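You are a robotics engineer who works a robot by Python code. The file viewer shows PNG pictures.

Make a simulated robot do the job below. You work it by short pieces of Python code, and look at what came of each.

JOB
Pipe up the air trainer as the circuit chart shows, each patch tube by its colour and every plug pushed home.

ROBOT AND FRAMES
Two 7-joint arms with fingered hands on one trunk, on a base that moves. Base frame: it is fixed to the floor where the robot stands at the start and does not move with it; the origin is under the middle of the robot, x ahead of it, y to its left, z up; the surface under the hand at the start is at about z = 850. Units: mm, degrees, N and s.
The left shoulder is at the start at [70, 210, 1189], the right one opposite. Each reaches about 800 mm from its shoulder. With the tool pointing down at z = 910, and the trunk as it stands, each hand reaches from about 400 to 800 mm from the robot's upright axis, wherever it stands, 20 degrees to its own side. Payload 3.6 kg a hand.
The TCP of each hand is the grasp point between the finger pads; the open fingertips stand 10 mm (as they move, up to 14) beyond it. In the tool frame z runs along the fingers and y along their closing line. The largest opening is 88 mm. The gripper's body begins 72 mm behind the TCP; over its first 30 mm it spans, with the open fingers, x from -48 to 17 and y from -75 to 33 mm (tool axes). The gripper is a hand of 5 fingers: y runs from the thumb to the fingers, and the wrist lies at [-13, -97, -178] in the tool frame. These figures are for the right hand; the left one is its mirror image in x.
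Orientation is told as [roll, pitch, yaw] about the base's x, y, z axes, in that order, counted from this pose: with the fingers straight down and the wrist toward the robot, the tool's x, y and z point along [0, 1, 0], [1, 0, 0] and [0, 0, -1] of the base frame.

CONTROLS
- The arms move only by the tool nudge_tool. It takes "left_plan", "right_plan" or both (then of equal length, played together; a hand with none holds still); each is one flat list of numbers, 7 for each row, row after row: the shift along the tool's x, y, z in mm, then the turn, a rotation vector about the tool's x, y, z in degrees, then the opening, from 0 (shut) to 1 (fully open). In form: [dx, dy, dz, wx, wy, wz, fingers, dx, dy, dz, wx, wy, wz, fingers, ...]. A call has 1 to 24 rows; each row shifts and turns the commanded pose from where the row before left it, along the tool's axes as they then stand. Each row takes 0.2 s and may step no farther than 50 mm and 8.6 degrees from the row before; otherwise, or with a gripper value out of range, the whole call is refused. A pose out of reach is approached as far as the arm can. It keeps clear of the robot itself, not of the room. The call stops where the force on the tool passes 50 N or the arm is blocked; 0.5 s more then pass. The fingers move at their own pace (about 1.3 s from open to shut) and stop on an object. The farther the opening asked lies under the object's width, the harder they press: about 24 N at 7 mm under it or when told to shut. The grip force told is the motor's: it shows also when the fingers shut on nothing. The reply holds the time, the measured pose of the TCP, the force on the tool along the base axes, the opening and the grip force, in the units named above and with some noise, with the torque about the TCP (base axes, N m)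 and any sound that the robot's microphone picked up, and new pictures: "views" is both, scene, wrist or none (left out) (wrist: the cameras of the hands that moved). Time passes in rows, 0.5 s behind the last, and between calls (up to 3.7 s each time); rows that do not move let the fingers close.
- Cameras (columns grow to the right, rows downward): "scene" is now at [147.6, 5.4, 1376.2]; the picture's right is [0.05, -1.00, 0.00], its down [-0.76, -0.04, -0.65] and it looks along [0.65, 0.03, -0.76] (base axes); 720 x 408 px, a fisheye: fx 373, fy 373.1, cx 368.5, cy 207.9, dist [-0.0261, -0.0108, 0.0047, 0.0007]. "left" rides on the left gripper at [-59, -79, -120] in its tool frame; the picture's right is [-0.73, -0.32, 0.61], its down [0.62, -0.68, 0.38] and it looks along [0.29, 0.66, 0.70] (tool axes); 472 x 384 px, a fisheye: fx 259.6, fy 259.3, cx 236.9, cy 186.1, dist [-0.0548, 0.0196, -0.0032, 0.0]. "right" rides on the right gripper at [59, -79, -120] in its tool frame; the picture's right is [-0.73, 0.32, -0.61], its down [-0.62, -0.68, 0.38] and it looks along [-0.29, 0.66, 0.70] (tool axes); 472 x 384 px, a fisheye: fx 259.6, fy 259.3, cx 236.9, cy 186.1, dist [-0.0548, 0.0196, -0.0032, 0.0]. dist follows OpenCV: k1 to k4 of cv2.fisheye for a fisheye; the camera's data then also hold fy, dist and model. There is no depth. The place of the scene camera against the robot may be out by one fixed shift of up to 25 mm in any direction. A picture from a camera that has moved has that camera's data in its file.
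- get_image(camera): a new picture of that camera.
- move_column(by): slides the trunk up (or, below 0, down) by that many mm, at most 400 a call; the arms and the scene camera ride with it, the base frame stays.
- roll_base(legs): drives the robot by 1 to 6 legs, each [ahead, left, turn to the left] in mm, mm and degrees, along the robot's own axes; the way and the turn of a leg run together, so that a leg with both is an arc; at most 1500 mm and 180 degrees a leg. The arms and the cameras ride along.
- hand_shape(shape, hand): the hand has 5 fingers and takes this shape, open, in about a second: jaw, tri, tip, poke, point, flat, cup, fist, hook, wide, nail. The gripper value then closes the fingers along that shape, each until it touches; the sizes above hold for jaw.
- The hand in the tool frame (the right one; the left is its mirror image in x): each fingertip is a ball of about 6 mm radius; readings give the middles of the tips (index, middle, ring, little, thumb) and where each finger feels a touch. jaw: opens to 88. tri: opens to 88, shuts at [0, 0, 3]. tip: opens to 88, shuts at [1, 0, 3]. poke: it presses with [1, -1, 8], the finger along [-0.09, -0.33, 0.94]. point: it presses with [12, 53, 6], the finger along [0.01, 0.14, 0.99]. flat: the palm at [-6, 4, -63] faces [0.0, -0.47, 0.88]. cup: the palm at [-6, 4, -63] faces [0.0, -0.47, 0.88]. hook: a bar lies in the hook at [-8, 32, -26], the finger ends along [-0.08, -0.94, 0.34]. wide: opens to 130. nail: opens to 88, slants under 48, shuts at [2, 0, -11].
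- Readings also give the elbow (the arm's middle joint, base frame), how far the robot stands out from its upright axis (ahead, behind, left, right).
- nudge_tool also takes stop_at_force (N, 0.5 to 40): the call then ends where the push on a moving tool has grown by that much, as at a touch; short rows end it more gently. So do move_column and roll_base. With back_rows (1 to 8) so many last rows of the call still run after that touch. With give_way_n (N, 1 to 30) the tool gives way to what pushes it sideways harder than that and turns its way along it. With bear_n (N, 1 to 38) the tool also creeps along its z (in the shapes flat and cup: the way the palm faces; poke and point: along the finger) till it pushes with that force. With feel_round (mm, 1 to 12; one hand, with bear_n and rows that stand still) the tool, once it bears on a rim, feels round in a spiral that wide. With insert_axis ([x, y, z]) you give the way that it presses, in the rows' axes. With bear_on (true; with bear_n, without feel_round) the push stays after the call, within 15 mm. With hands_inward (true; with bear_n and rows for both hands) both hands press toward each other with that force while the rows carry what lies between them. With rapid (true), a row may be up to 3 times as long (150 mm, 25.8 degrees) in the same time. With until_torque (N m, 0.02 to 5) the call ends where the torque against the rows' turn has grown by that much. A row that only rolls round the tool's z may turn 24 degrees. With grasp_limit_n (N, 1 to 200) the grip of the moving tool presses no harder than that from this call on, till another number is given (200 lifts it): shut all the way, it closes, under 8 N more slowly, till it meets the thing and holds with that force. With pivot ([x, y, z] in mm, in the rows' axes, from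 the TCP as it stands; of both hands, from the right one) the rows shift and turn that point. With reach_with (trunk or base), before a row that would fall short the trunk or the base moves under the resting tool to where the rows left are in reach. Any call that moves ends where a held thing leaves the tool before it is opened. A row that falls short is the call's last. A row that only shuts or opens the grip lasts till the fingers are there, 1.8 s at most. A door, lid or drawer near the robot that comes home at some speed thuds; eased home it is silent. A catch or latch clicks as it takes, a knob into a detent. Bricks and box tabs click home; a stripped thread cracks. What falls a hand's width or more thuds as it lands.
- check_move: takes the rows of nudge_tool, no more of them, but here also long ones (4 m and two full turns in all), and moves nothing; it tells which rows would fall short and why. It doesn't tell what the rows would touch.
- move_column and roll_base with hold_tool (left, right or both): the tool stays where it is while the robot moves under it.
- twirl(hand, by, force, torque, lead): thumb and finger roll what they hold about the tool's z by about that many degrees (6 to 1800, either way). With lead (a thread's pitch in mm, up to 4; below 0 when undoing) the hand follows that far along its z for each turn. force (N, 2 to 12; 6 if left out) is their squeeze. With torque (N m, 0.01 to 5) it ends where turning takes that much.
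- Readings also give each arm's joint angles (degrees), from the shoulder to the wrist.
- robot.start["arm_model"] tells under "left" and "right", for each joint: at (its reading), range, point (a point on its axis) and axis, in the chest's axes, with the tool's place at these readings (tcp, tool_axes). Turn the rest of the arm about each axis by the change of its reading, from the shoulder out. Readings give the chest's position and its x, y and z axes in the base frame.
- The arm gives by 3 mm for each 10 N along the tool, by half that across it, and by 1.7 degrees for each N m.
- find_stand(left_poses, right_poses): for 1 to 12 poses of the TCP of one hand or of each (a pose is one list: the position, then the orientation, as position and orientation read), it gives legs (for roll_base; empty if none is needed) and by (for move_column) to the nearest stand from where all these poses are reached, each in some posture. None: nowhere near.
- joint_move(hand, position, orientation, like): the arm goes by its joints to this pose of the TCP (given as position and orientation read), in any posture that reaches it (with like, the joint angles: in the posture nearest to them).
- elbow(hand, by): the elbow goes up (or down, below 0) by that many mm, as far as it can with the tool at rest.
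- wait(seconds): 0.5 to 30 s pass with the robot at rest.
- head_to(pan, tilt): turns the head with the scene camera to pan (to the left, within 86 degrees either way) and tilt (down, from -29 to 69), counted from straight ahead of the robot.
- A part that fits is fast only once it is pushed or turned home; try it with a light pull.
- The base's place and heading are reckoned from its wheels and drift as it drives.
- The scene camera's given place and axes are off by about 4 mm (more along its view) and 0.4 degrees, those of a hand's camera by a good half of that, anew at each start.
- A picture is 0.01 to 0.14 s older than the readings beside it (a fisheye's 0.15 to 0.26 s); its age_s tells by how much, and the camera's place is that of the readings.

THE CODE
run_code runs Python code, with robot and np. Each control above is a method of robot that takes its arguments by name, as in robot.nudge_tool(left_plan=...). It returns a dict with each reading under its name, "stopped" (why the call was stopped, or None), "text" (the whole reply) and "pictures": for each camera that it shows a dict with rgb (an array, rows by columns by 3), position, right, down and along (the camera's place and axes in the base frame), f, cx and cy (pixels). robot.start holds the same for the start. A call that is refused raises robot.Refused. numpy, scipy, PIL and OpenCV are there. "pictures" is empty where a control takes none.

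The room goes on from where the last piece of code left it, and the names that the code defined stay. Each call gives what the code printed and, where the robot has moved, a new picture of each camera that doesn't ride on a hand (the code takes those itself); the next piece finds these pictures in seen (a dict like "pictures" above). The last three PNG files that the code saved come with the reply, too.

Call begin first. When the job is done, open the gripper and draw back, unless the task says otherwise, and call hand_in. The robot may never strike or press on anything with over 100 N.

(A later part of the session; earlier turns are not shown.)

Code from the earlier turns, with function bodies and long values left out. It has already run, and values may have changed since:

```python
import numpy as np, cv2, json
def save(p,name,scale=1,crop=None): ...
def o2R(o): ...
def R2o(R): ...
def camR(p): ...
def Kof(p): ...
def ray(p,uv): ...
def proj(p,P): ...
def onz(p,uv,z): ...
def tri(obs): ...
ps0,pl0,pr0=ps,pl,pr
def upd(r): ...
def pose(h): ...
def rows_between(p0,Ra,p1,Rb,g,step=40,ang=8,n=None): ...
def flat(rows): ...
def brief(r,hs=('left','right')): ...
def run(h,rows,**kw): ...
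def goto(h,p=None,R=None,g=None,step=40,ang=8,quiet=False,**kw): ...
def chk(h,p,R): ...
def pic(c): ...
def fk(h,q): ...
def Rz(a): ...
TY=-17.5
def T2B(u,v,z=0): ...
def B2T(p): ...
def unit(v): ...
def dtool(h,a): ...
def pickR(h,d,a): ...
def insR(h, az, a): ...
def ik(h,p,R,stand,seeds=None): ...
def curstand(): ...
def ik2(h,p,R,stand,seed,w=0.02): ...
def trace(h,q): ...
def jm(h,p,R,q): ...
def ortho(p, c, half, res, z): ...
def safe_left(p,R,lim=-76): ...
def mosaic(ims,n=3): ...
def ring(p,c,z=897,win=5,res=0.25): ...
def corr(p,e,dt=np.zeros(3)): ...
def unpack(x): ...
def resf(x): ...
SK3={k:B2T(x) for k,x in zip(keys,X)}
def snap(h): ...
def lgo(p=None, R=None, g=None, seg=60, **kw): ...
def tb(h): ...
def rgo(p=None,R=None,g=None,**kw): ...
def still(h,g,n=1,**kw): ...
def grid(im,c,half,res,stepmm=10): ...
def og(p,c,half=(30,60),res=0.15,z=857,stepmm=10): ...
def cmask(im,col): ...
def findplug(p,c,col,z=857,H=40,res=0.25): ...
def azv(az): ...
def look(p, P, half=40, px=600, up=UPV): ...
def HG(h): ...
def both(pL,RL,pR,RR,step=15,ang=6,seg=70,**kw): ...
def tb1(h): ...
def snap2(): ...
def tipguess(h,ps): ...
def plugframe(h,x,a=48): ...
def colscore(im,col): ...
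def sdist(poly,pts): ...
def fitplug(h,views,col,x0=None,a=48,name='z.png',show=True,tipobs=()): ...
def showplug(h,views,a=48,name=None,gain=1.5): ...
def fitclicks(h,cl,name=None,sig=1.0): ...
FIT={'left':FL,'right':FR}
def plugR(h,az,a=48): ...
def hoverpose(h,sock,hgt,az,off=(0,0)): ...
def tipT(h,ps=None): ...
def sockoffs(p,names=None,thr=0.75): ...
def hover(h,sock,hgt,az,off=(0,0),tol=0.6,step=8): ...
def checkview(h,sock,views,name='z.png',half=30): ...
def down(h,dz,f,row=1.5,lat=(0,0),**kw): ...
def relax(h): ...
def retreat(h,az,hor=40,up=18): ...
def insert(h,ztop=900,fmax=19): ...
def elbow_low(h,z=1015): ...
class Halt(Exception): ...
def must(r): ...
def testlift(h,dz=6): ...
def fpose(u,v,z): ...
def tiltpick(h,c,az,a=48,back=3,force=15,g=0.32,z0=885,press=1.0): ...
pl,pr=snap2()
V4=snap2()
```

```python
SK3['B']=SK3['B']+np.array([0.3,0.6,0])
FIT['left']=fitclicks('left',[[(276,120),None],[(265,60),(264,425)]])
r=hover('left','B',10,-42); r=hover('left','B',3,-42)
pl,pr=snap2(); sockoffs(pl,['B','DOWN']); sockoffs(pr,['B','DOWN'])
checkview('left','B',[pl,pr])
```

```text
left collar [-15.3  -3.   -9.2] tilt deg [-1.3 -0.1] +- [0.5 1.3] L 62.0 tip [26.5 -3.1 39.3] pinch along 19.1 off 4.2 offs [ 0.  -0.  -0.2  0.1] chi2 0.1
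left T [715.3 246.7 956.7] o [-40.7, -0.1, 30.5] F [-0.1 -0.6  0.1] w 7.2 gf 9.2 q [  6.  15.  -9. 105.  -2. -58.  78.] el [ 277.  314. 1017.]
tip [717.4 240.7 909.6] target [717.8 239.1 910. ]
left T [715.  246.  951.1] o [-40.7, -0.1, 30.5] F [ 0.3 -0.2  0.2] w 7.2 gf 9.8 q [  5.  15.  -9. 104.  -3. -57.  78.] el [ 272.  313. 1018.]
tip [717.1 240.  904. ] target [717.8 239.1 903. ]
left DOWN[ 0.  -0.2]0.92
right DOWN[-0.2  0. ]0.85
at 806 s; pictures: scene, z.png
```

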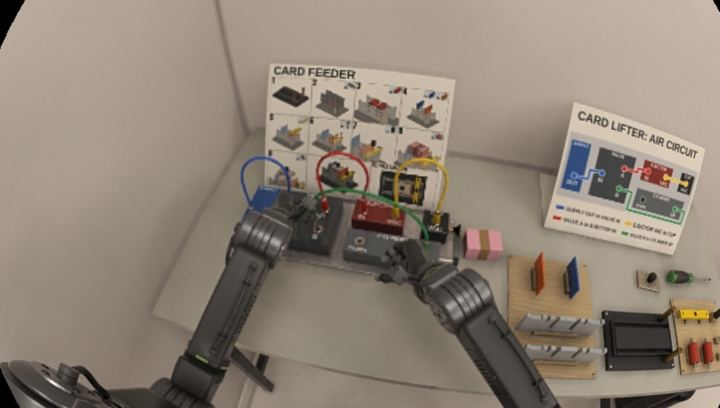

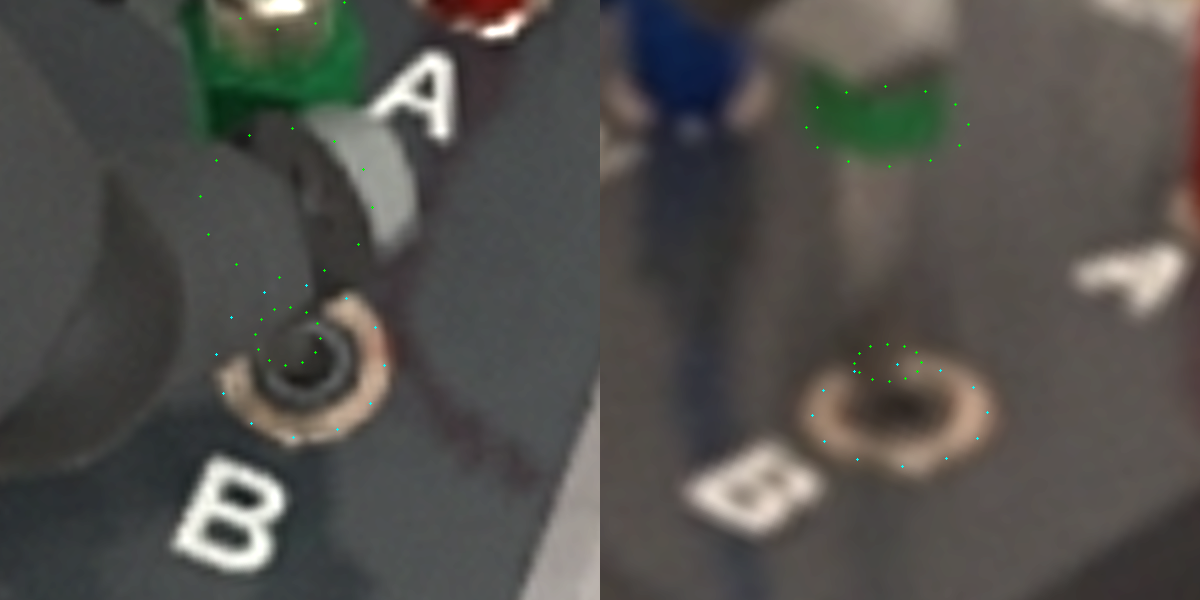

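```python
r=down('left',1,5,lat=(1.2,-1.8),row=1.0)
pl,pr=snap2(); print(tipT('left')); checkview('left','B',[pl,pr])
```

```text
tip [718.5 238.9 904. ] F [-0.5 -0.1 -0.2] T [0.01, 0.03, -0.01] w 7.2 gf 9.2  ['left_touch: [[-1.5, 6.1, 4.6], -, -, -, [-2.6, -6.3, 2.9]]']
[718.5 238.8 903.9]
at 807 s; pictures: scene, z.png
```

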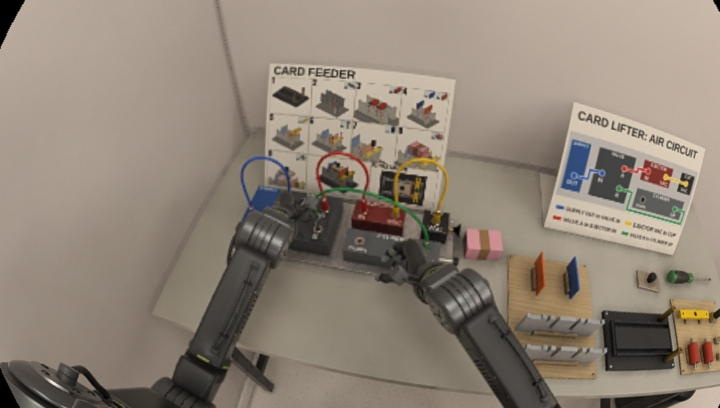

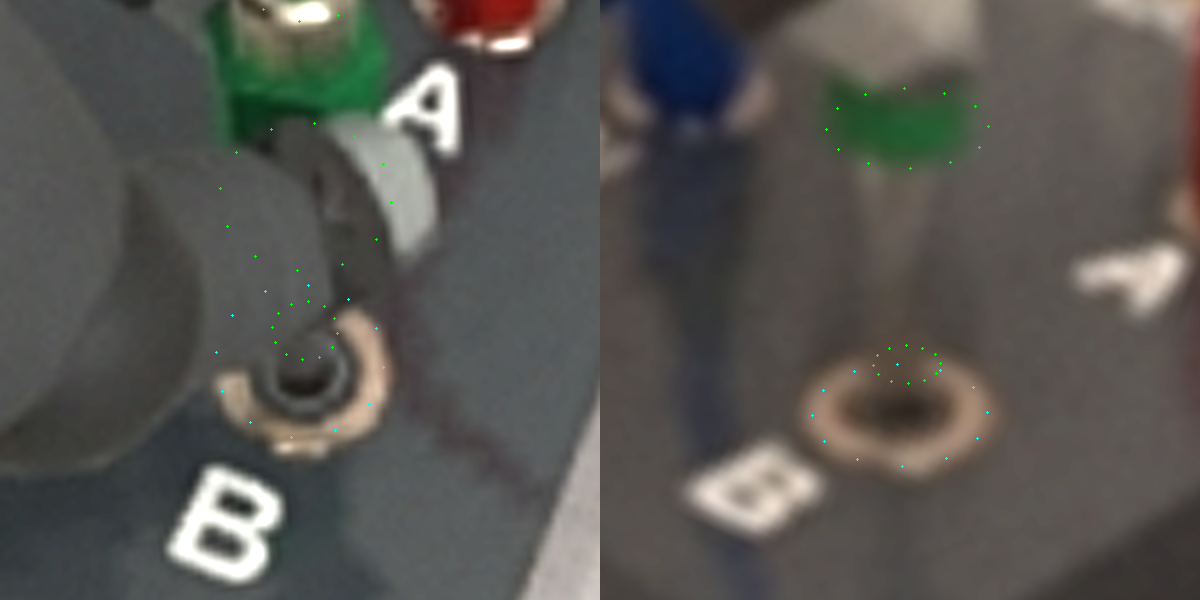

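```python
ok=insert('left')
pl,pr=snap2(); checkview('left','B',[pl,pr])
```

```text
tip [720.1 238.3 898.5] F [0.  0.3 0. ] T [-0.04, -0.02, -0.02] w 7.2 gf 9.1  ['left_touch: [[-2.8, 5.5, 3.8], -, -, -, [-3.6, -7.3, 3.1]]']
tip [718.9 238.1 892.1] F [-0.6 -0.1  1. ] T [-0.02, 0.03, 0.0] w 7.2 gf 8.8  ['left_touch: [[-2.8, 5.4, 4.0], -, -, -, [-2.7, -7.2, 2.1]]']
tip [718.3 237.  889.7] F [ 0.5 -0.6  4.1] T [0.01, -0.03, -0.01] w 6.8 gf 19.9  ['left_touch: [[-0.4, 5.4, 2.5], -, -, -, [-3.0, -7.6, 2.0]]']
tip [719.3 238.5 884.9] F [-0.4 -0.   5.9] T [0.01, -0.05, 0.01] w 5.9 gf 19.9  ['left_touch: [[-0.1, 5.7, 2.8], -, -, -, [-2.7, -8.7, 3.1]]']
tip [719.1 238.4 883.1] F [ 1.1 -1.   6. ] T [0.04, -0.05, 0.03] w 5.9 gf 19.7  ['left_touch: [[-0.7, 4.9, 3.6], -, -, -, [-2.7, -7.4, 2.4]]']
tip [719.5 237.  882.6] F [ 1.2 -1.4  8.4] T [0.01, -0.02, -0.04] w 6.0 gf 20.1  ['left_touch: [[-0.9, 4.0, 3.1], -, -, -, [-2.1, -7.9, 2.5]]']
tip [718.6 237.5 880.8] F [ 1.1 -1.4 11.4] T [-0.02, -0.06, 0.0] w 6.1 gf 19.8  ['left_touch: [[-1.6, 4.7, 3.3], -, -, -, [-2.1, -8.6, 2.3]]']
tip [718.  238.2 879.3] F [ 2.3 -2.1 12.4] T [-0.02, -0.06, -0.01] w 6.2 gf 20.1  ['left_touch: [[-0.6, 4.7, 4.0], -, -, -, [-1.9, -8.5, 2.2]]']
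tip [718.8 237.3 875.6] F [ 1.3 -1.9 12. ] T [-0.04, -0.0, -0.01] w 6.7 gf 20.0  ['left_touch: [[-1.5, 4.6, 2.7], -, -, -, [-1.5, -8.9, 2.2]]']
tip [719.1 236.2 873.8] F [ 1.4 -2.3 10.8] T [-0.06, -0.05, 0.01] w 6.7 gf 20.5  ['left_touch: [[-1.5, 3.9, 2.6], -, -, -, [-2.1, -8.9, 1.7]]']
tip [720.4 236.9 872.1] F [ 0.8 -2.9 11.2] T [-0.01, -0.03, 0.05] w 6.6 gf 19.6  ['left_touch: [[-0.9, 3.6, 3.0], -, -, -, [-1.3, -8.7, 2.1]]', 'heard: snap']
tip [719.3 235.4 869.7] F [ 1.1 -2.6 12.8] T [-0.03, -0.02, -0.01] w 6.6 gf 20.1  ['left_touch: [[-0.3, 3.9, 2.1], -, -, -, [0.3, -7.8, 1.4]]']
tip [719.7 237.9 870.1] F [ 1.4 -2.4 16.6] T [-0.08, 0.02, -0.04] w 6.6 gf 20.2  ['left_touch: [[-1.1, 3.4, 2.3], -, -, -, [-0.5, -9.2, 2.3]]']
snapped True
at 819 s; pictures: scene, z.png
```

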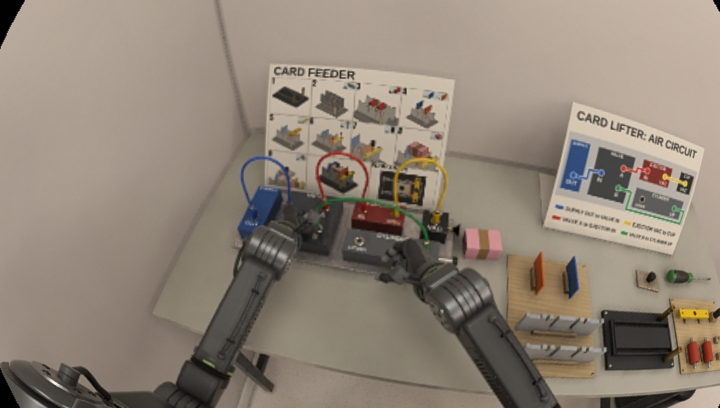

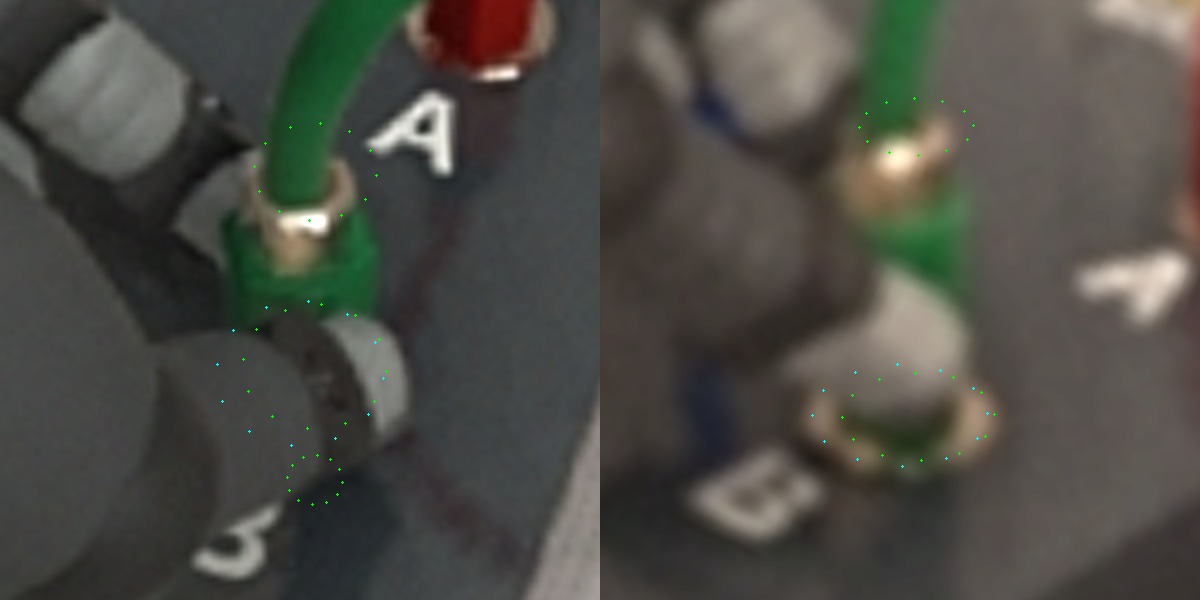

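```python
relax('left'); r=still('left',0.28)
must(retreat('left',-36,45,18))
must(rgo(T2B(600,-120,990),insR('right',85,50)))
must(lgo(T2B(620,290,945),insR('left',-55,48),step=20))
IV=[]
for v in (380,250,130):
    must(lgo(T2B(620,v,925),o2R([0,-38,TY]),seg=45)); IV.append(snap('left'))
ims=[]
for k,i in [('OUT',0),('VIN',0),('B',1),('A',1),('EIN',1),('EVAC',2),('CUP',2),('UP',2)]:
    im,toim,_=look(IV[i],T2B(*SK3[k])+[0,0,14],28,360); im=np.clip(im*1.6,0,255).astype(np.uint8)
    for dz,c in [(0,(0,255,255)),(26.2,(0,255,0))]:
        q=toim(T2B(*SK3[k])+[0,0,dz]); cv2.line(im,(0,int(q[1])),(90,int(q[1])),c,1)
    cv2.putText(im,k,(5,20),0,0.7,(255,255,255),2); ims.append(im)
save(mosaic(ims,4),'z.png'); save(mosaic([p['rgb'] for p in IV],3),'v.png',1.1)
```

```text
relaxed [718.4 236.5 869.5] [ 0.6 -1.1  1.1]
left T [717.7 241.9 918.5] o [-40.7, -0.1, 30.5] F [1.4 0.3 0.7] w 23.6 gf 0.2 q [  5.  14. -10.  99.  -5. -51.  79.] el [ 272.  306. 1016.] 
left T [681.  268.4 934.9] o [-40.7, -0.1, 30.5] F [-0.4  0.5  0.7] w 23.6 gf 0.1 q [ -2.  18.  -7. 109.  -1. -54.  79.] el [ 237.  336. 1020.] 
right T [ 599.2 -119.7  989.9] o [40.1, -0.3, -22.2] F [0.2 0.1 0.6] w 25.9 gf 0.0 q [  3.  49. -25. 122.  41. -44.  59.] el [ 251. -406. 1106.] 
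left T [619.6 290.3 945.2] o [-41.8, 0.1, 17.5] F [ 0.4 -0.2  0.5] w 23.6 gf 0.0 q [-14.  35.  -3. 117.  20. -44.  73.] el [ 182.  412. 1064.] 
left T [619.9 379.5 924.3] o [0.3, -38.2, -17.5] F [-0.4  0.8 -0.3] w 23.6 gf 0.0 q [-22.  35.   2. 106. -15. -11.  50.] el [ 148.  419. 1070.] 
left T [619.6 250.4 923.3] o [0.2, -38.0, -17.3] F [-0.8  0.6  0. ] w 23.6 gf 0.0 q [-19.  17.  -8. 113. -28. -22.  43.] el [ 150.  327. 1026.] 
left T [618.9 129.  926.7] o [-0.3, -37.8, -17.5] F [-0.5  0.3  1.5] w 23.6 gf 0.1 q [-15.   6. -23. 111. -49. -31.  51.] el [ 163.  263. 1009.]
at 844 s; pictures: scene, z.png, v.png
```

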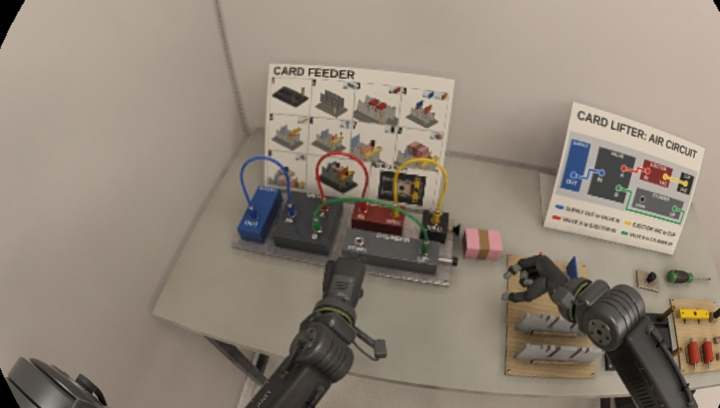

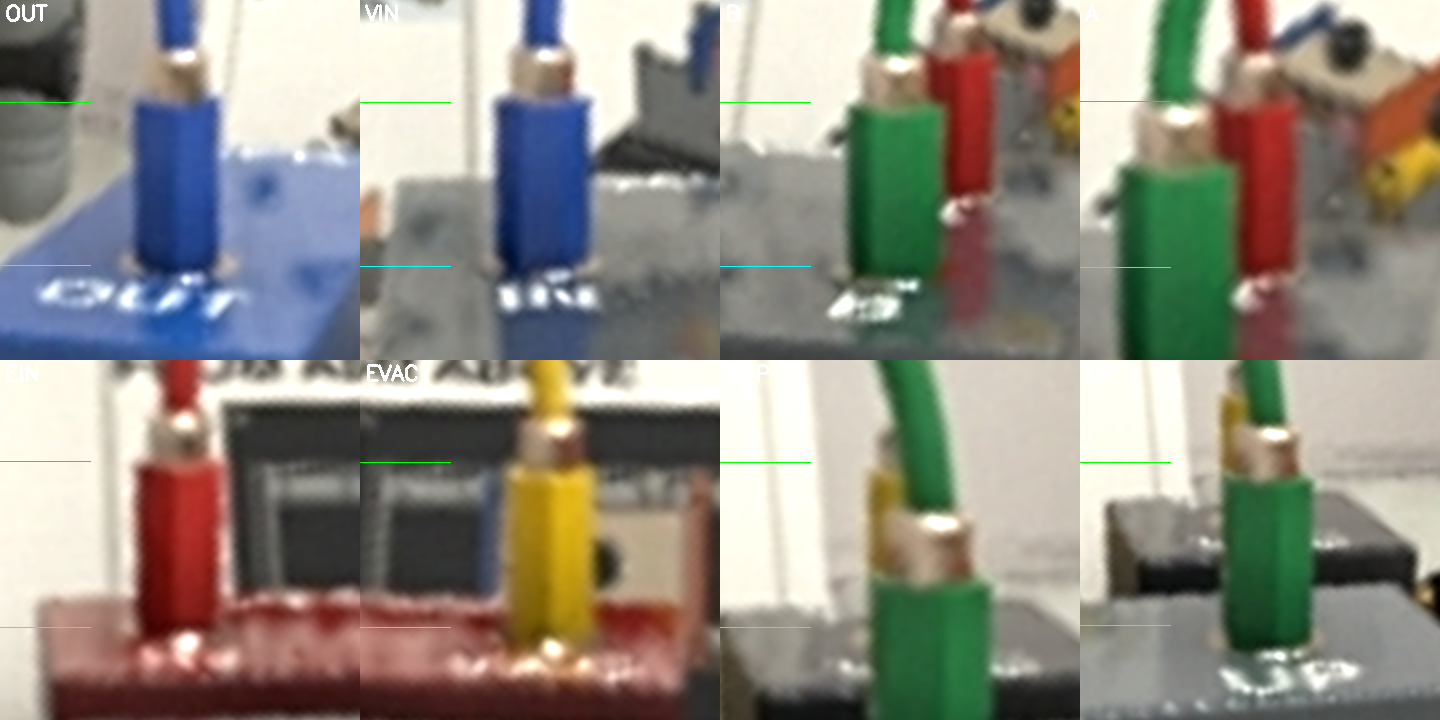

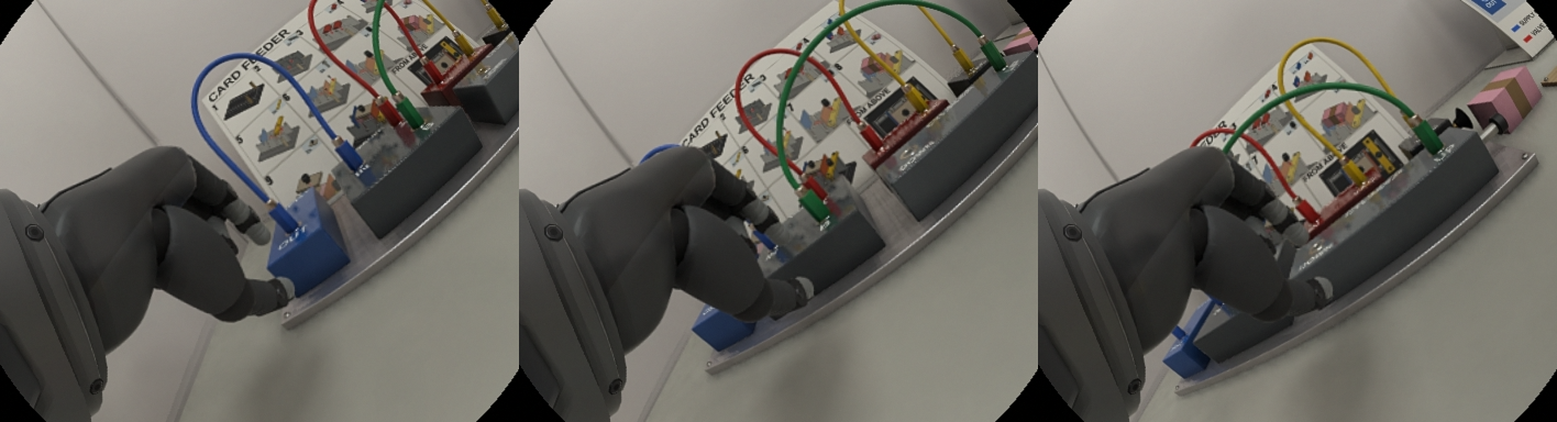

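```python
must(lgo(T2B(610,200,935),o2R([0,-35,TY-10]),seg=45)); pz=snap('left')
ims=[]
for p in (IV[1],pz):
    im,toim,_=look(p,T2B(*SK3['CUP'])+[0,0,14],28,420); im=np.clip(im*1.6,0,255).astype(np.uint8)
    for dz,c in [(0,(0,255,255)),(26.2,(0,255,0))]:
        q=toim(T2B(*SK3['CUP'])+[0,0,dz]); cv2.line(im,(0,int(q[1])),(100,int(q[1])),c,1)
    ims.append(im)
save(mosaic(ims,2),'z.png')
must(lgo(T2B(545,290,965),insR('left',-60,55),seg=45))
must(rgo(T2B(545,-170,1000),insR('right',80,55)))
r=still('left',1.0); r=still('right',1.0)
r=upd(robot.wait(seconds=3)); print(r['stands out'])
ps=pic('scene'); save(ps,'s.png',3.5,(190,40,600,330))
save(np.hstack([og(p,(760,-90),(70,90),0.4,888,20) for p in (ps0,ps)]),'o.png')
```

```text
left T [609.9 202.6 934.5] o [0.2, -35.0, -27.5] F [-0.3 -0.1  0.2] w 23.6 gf 0.0 q [-14.  31. -22. 118. -26. -28.  51.] el [ 177.  391. 1046.] 
  elbow lowered [ 116.5  380.3 1058.5]
left T [544.7 287.6 963.8] o [-34.9, -0.1, 12.7] F [0.8 0.1 0.6] w 23.6 gf 0.1 q [-28.  26.  10. 132.  24. -55.  54.] el [ 117.  380. 1058.] 
right T [ 546.2 -170.9 1000.2] o [34.8, 0.0, -27.8] F [0.5 0.2 0. ] w 25.9 gf 0.1 q [-16.  59. -12. 134.  33. -45.  71.] el [ 198. -443. 1150.] 
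left T [544.6 288.7 964.5] o [-34.9, -0.2, 12.8] F [-0.2 -0.3  0.1] w 85.2 gf 0.0 q [-28.  26.   9. 132.  24. -55.  54.] el [ 117.  380. 1058.] 
right T [ 545.8 -171.  1000.2] o [34.9, 0.1, -27.7] F [ 1.  -0.5 -0.2] w 75.9 gf 0.1 q [-16.  60. -12. 134.  33. -45.  71.] el [ 197. -441. 1150.] 
[458.0, 267.0, 415.0, 550.0]
at 862 s; pictures: scene, z.png, s.png, o.png
```

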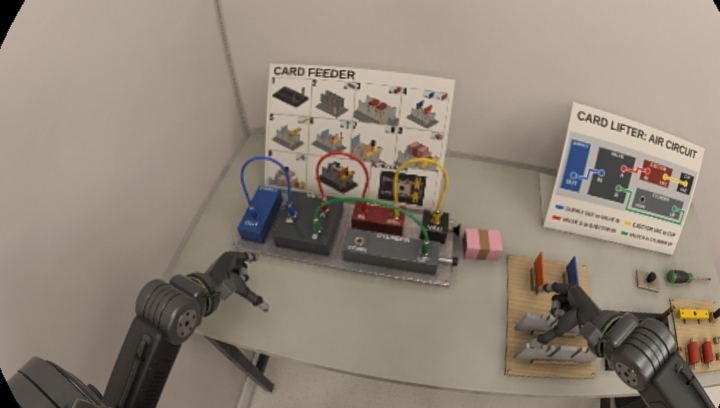

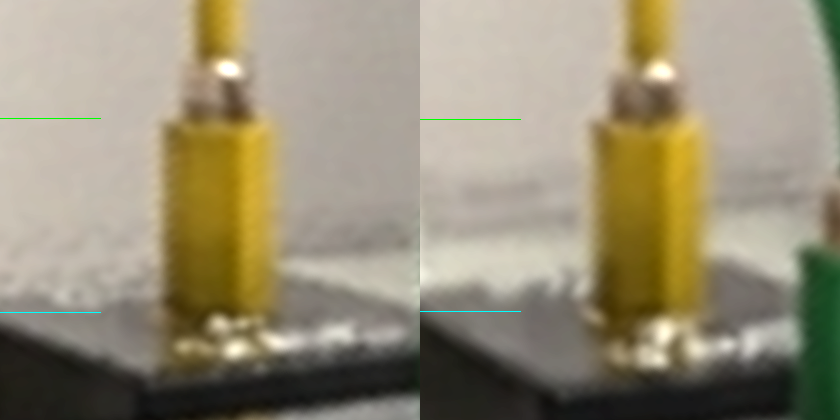

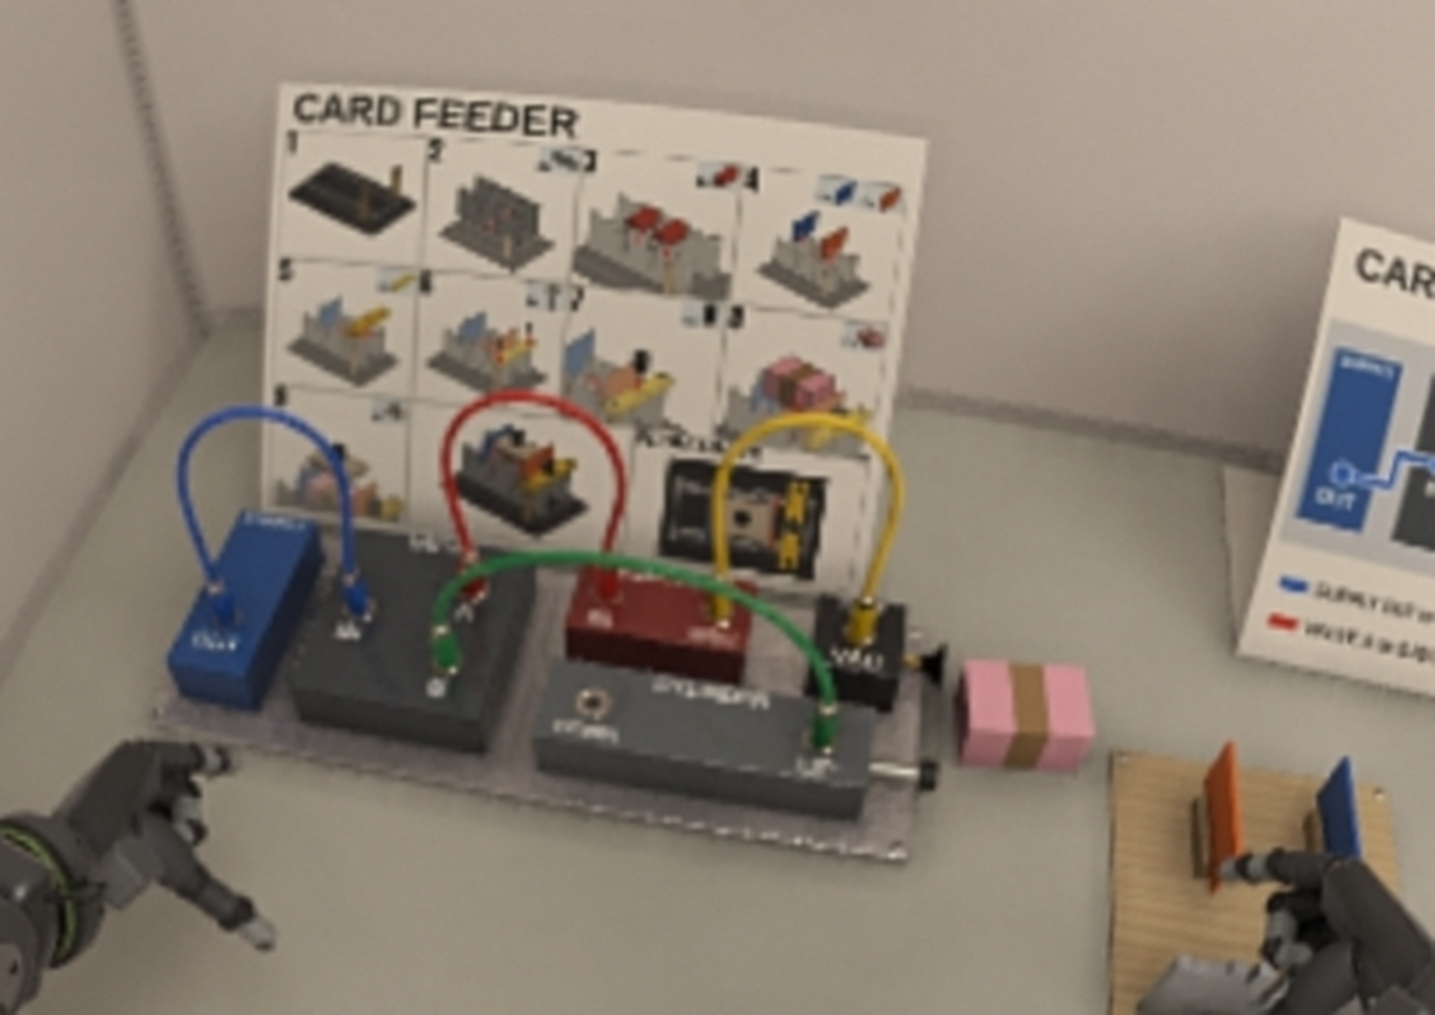

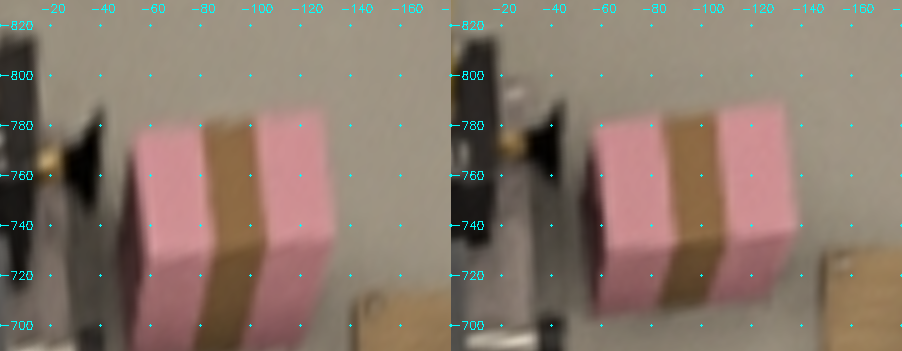

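Request:
hand_in()

```text
Handed in.
```

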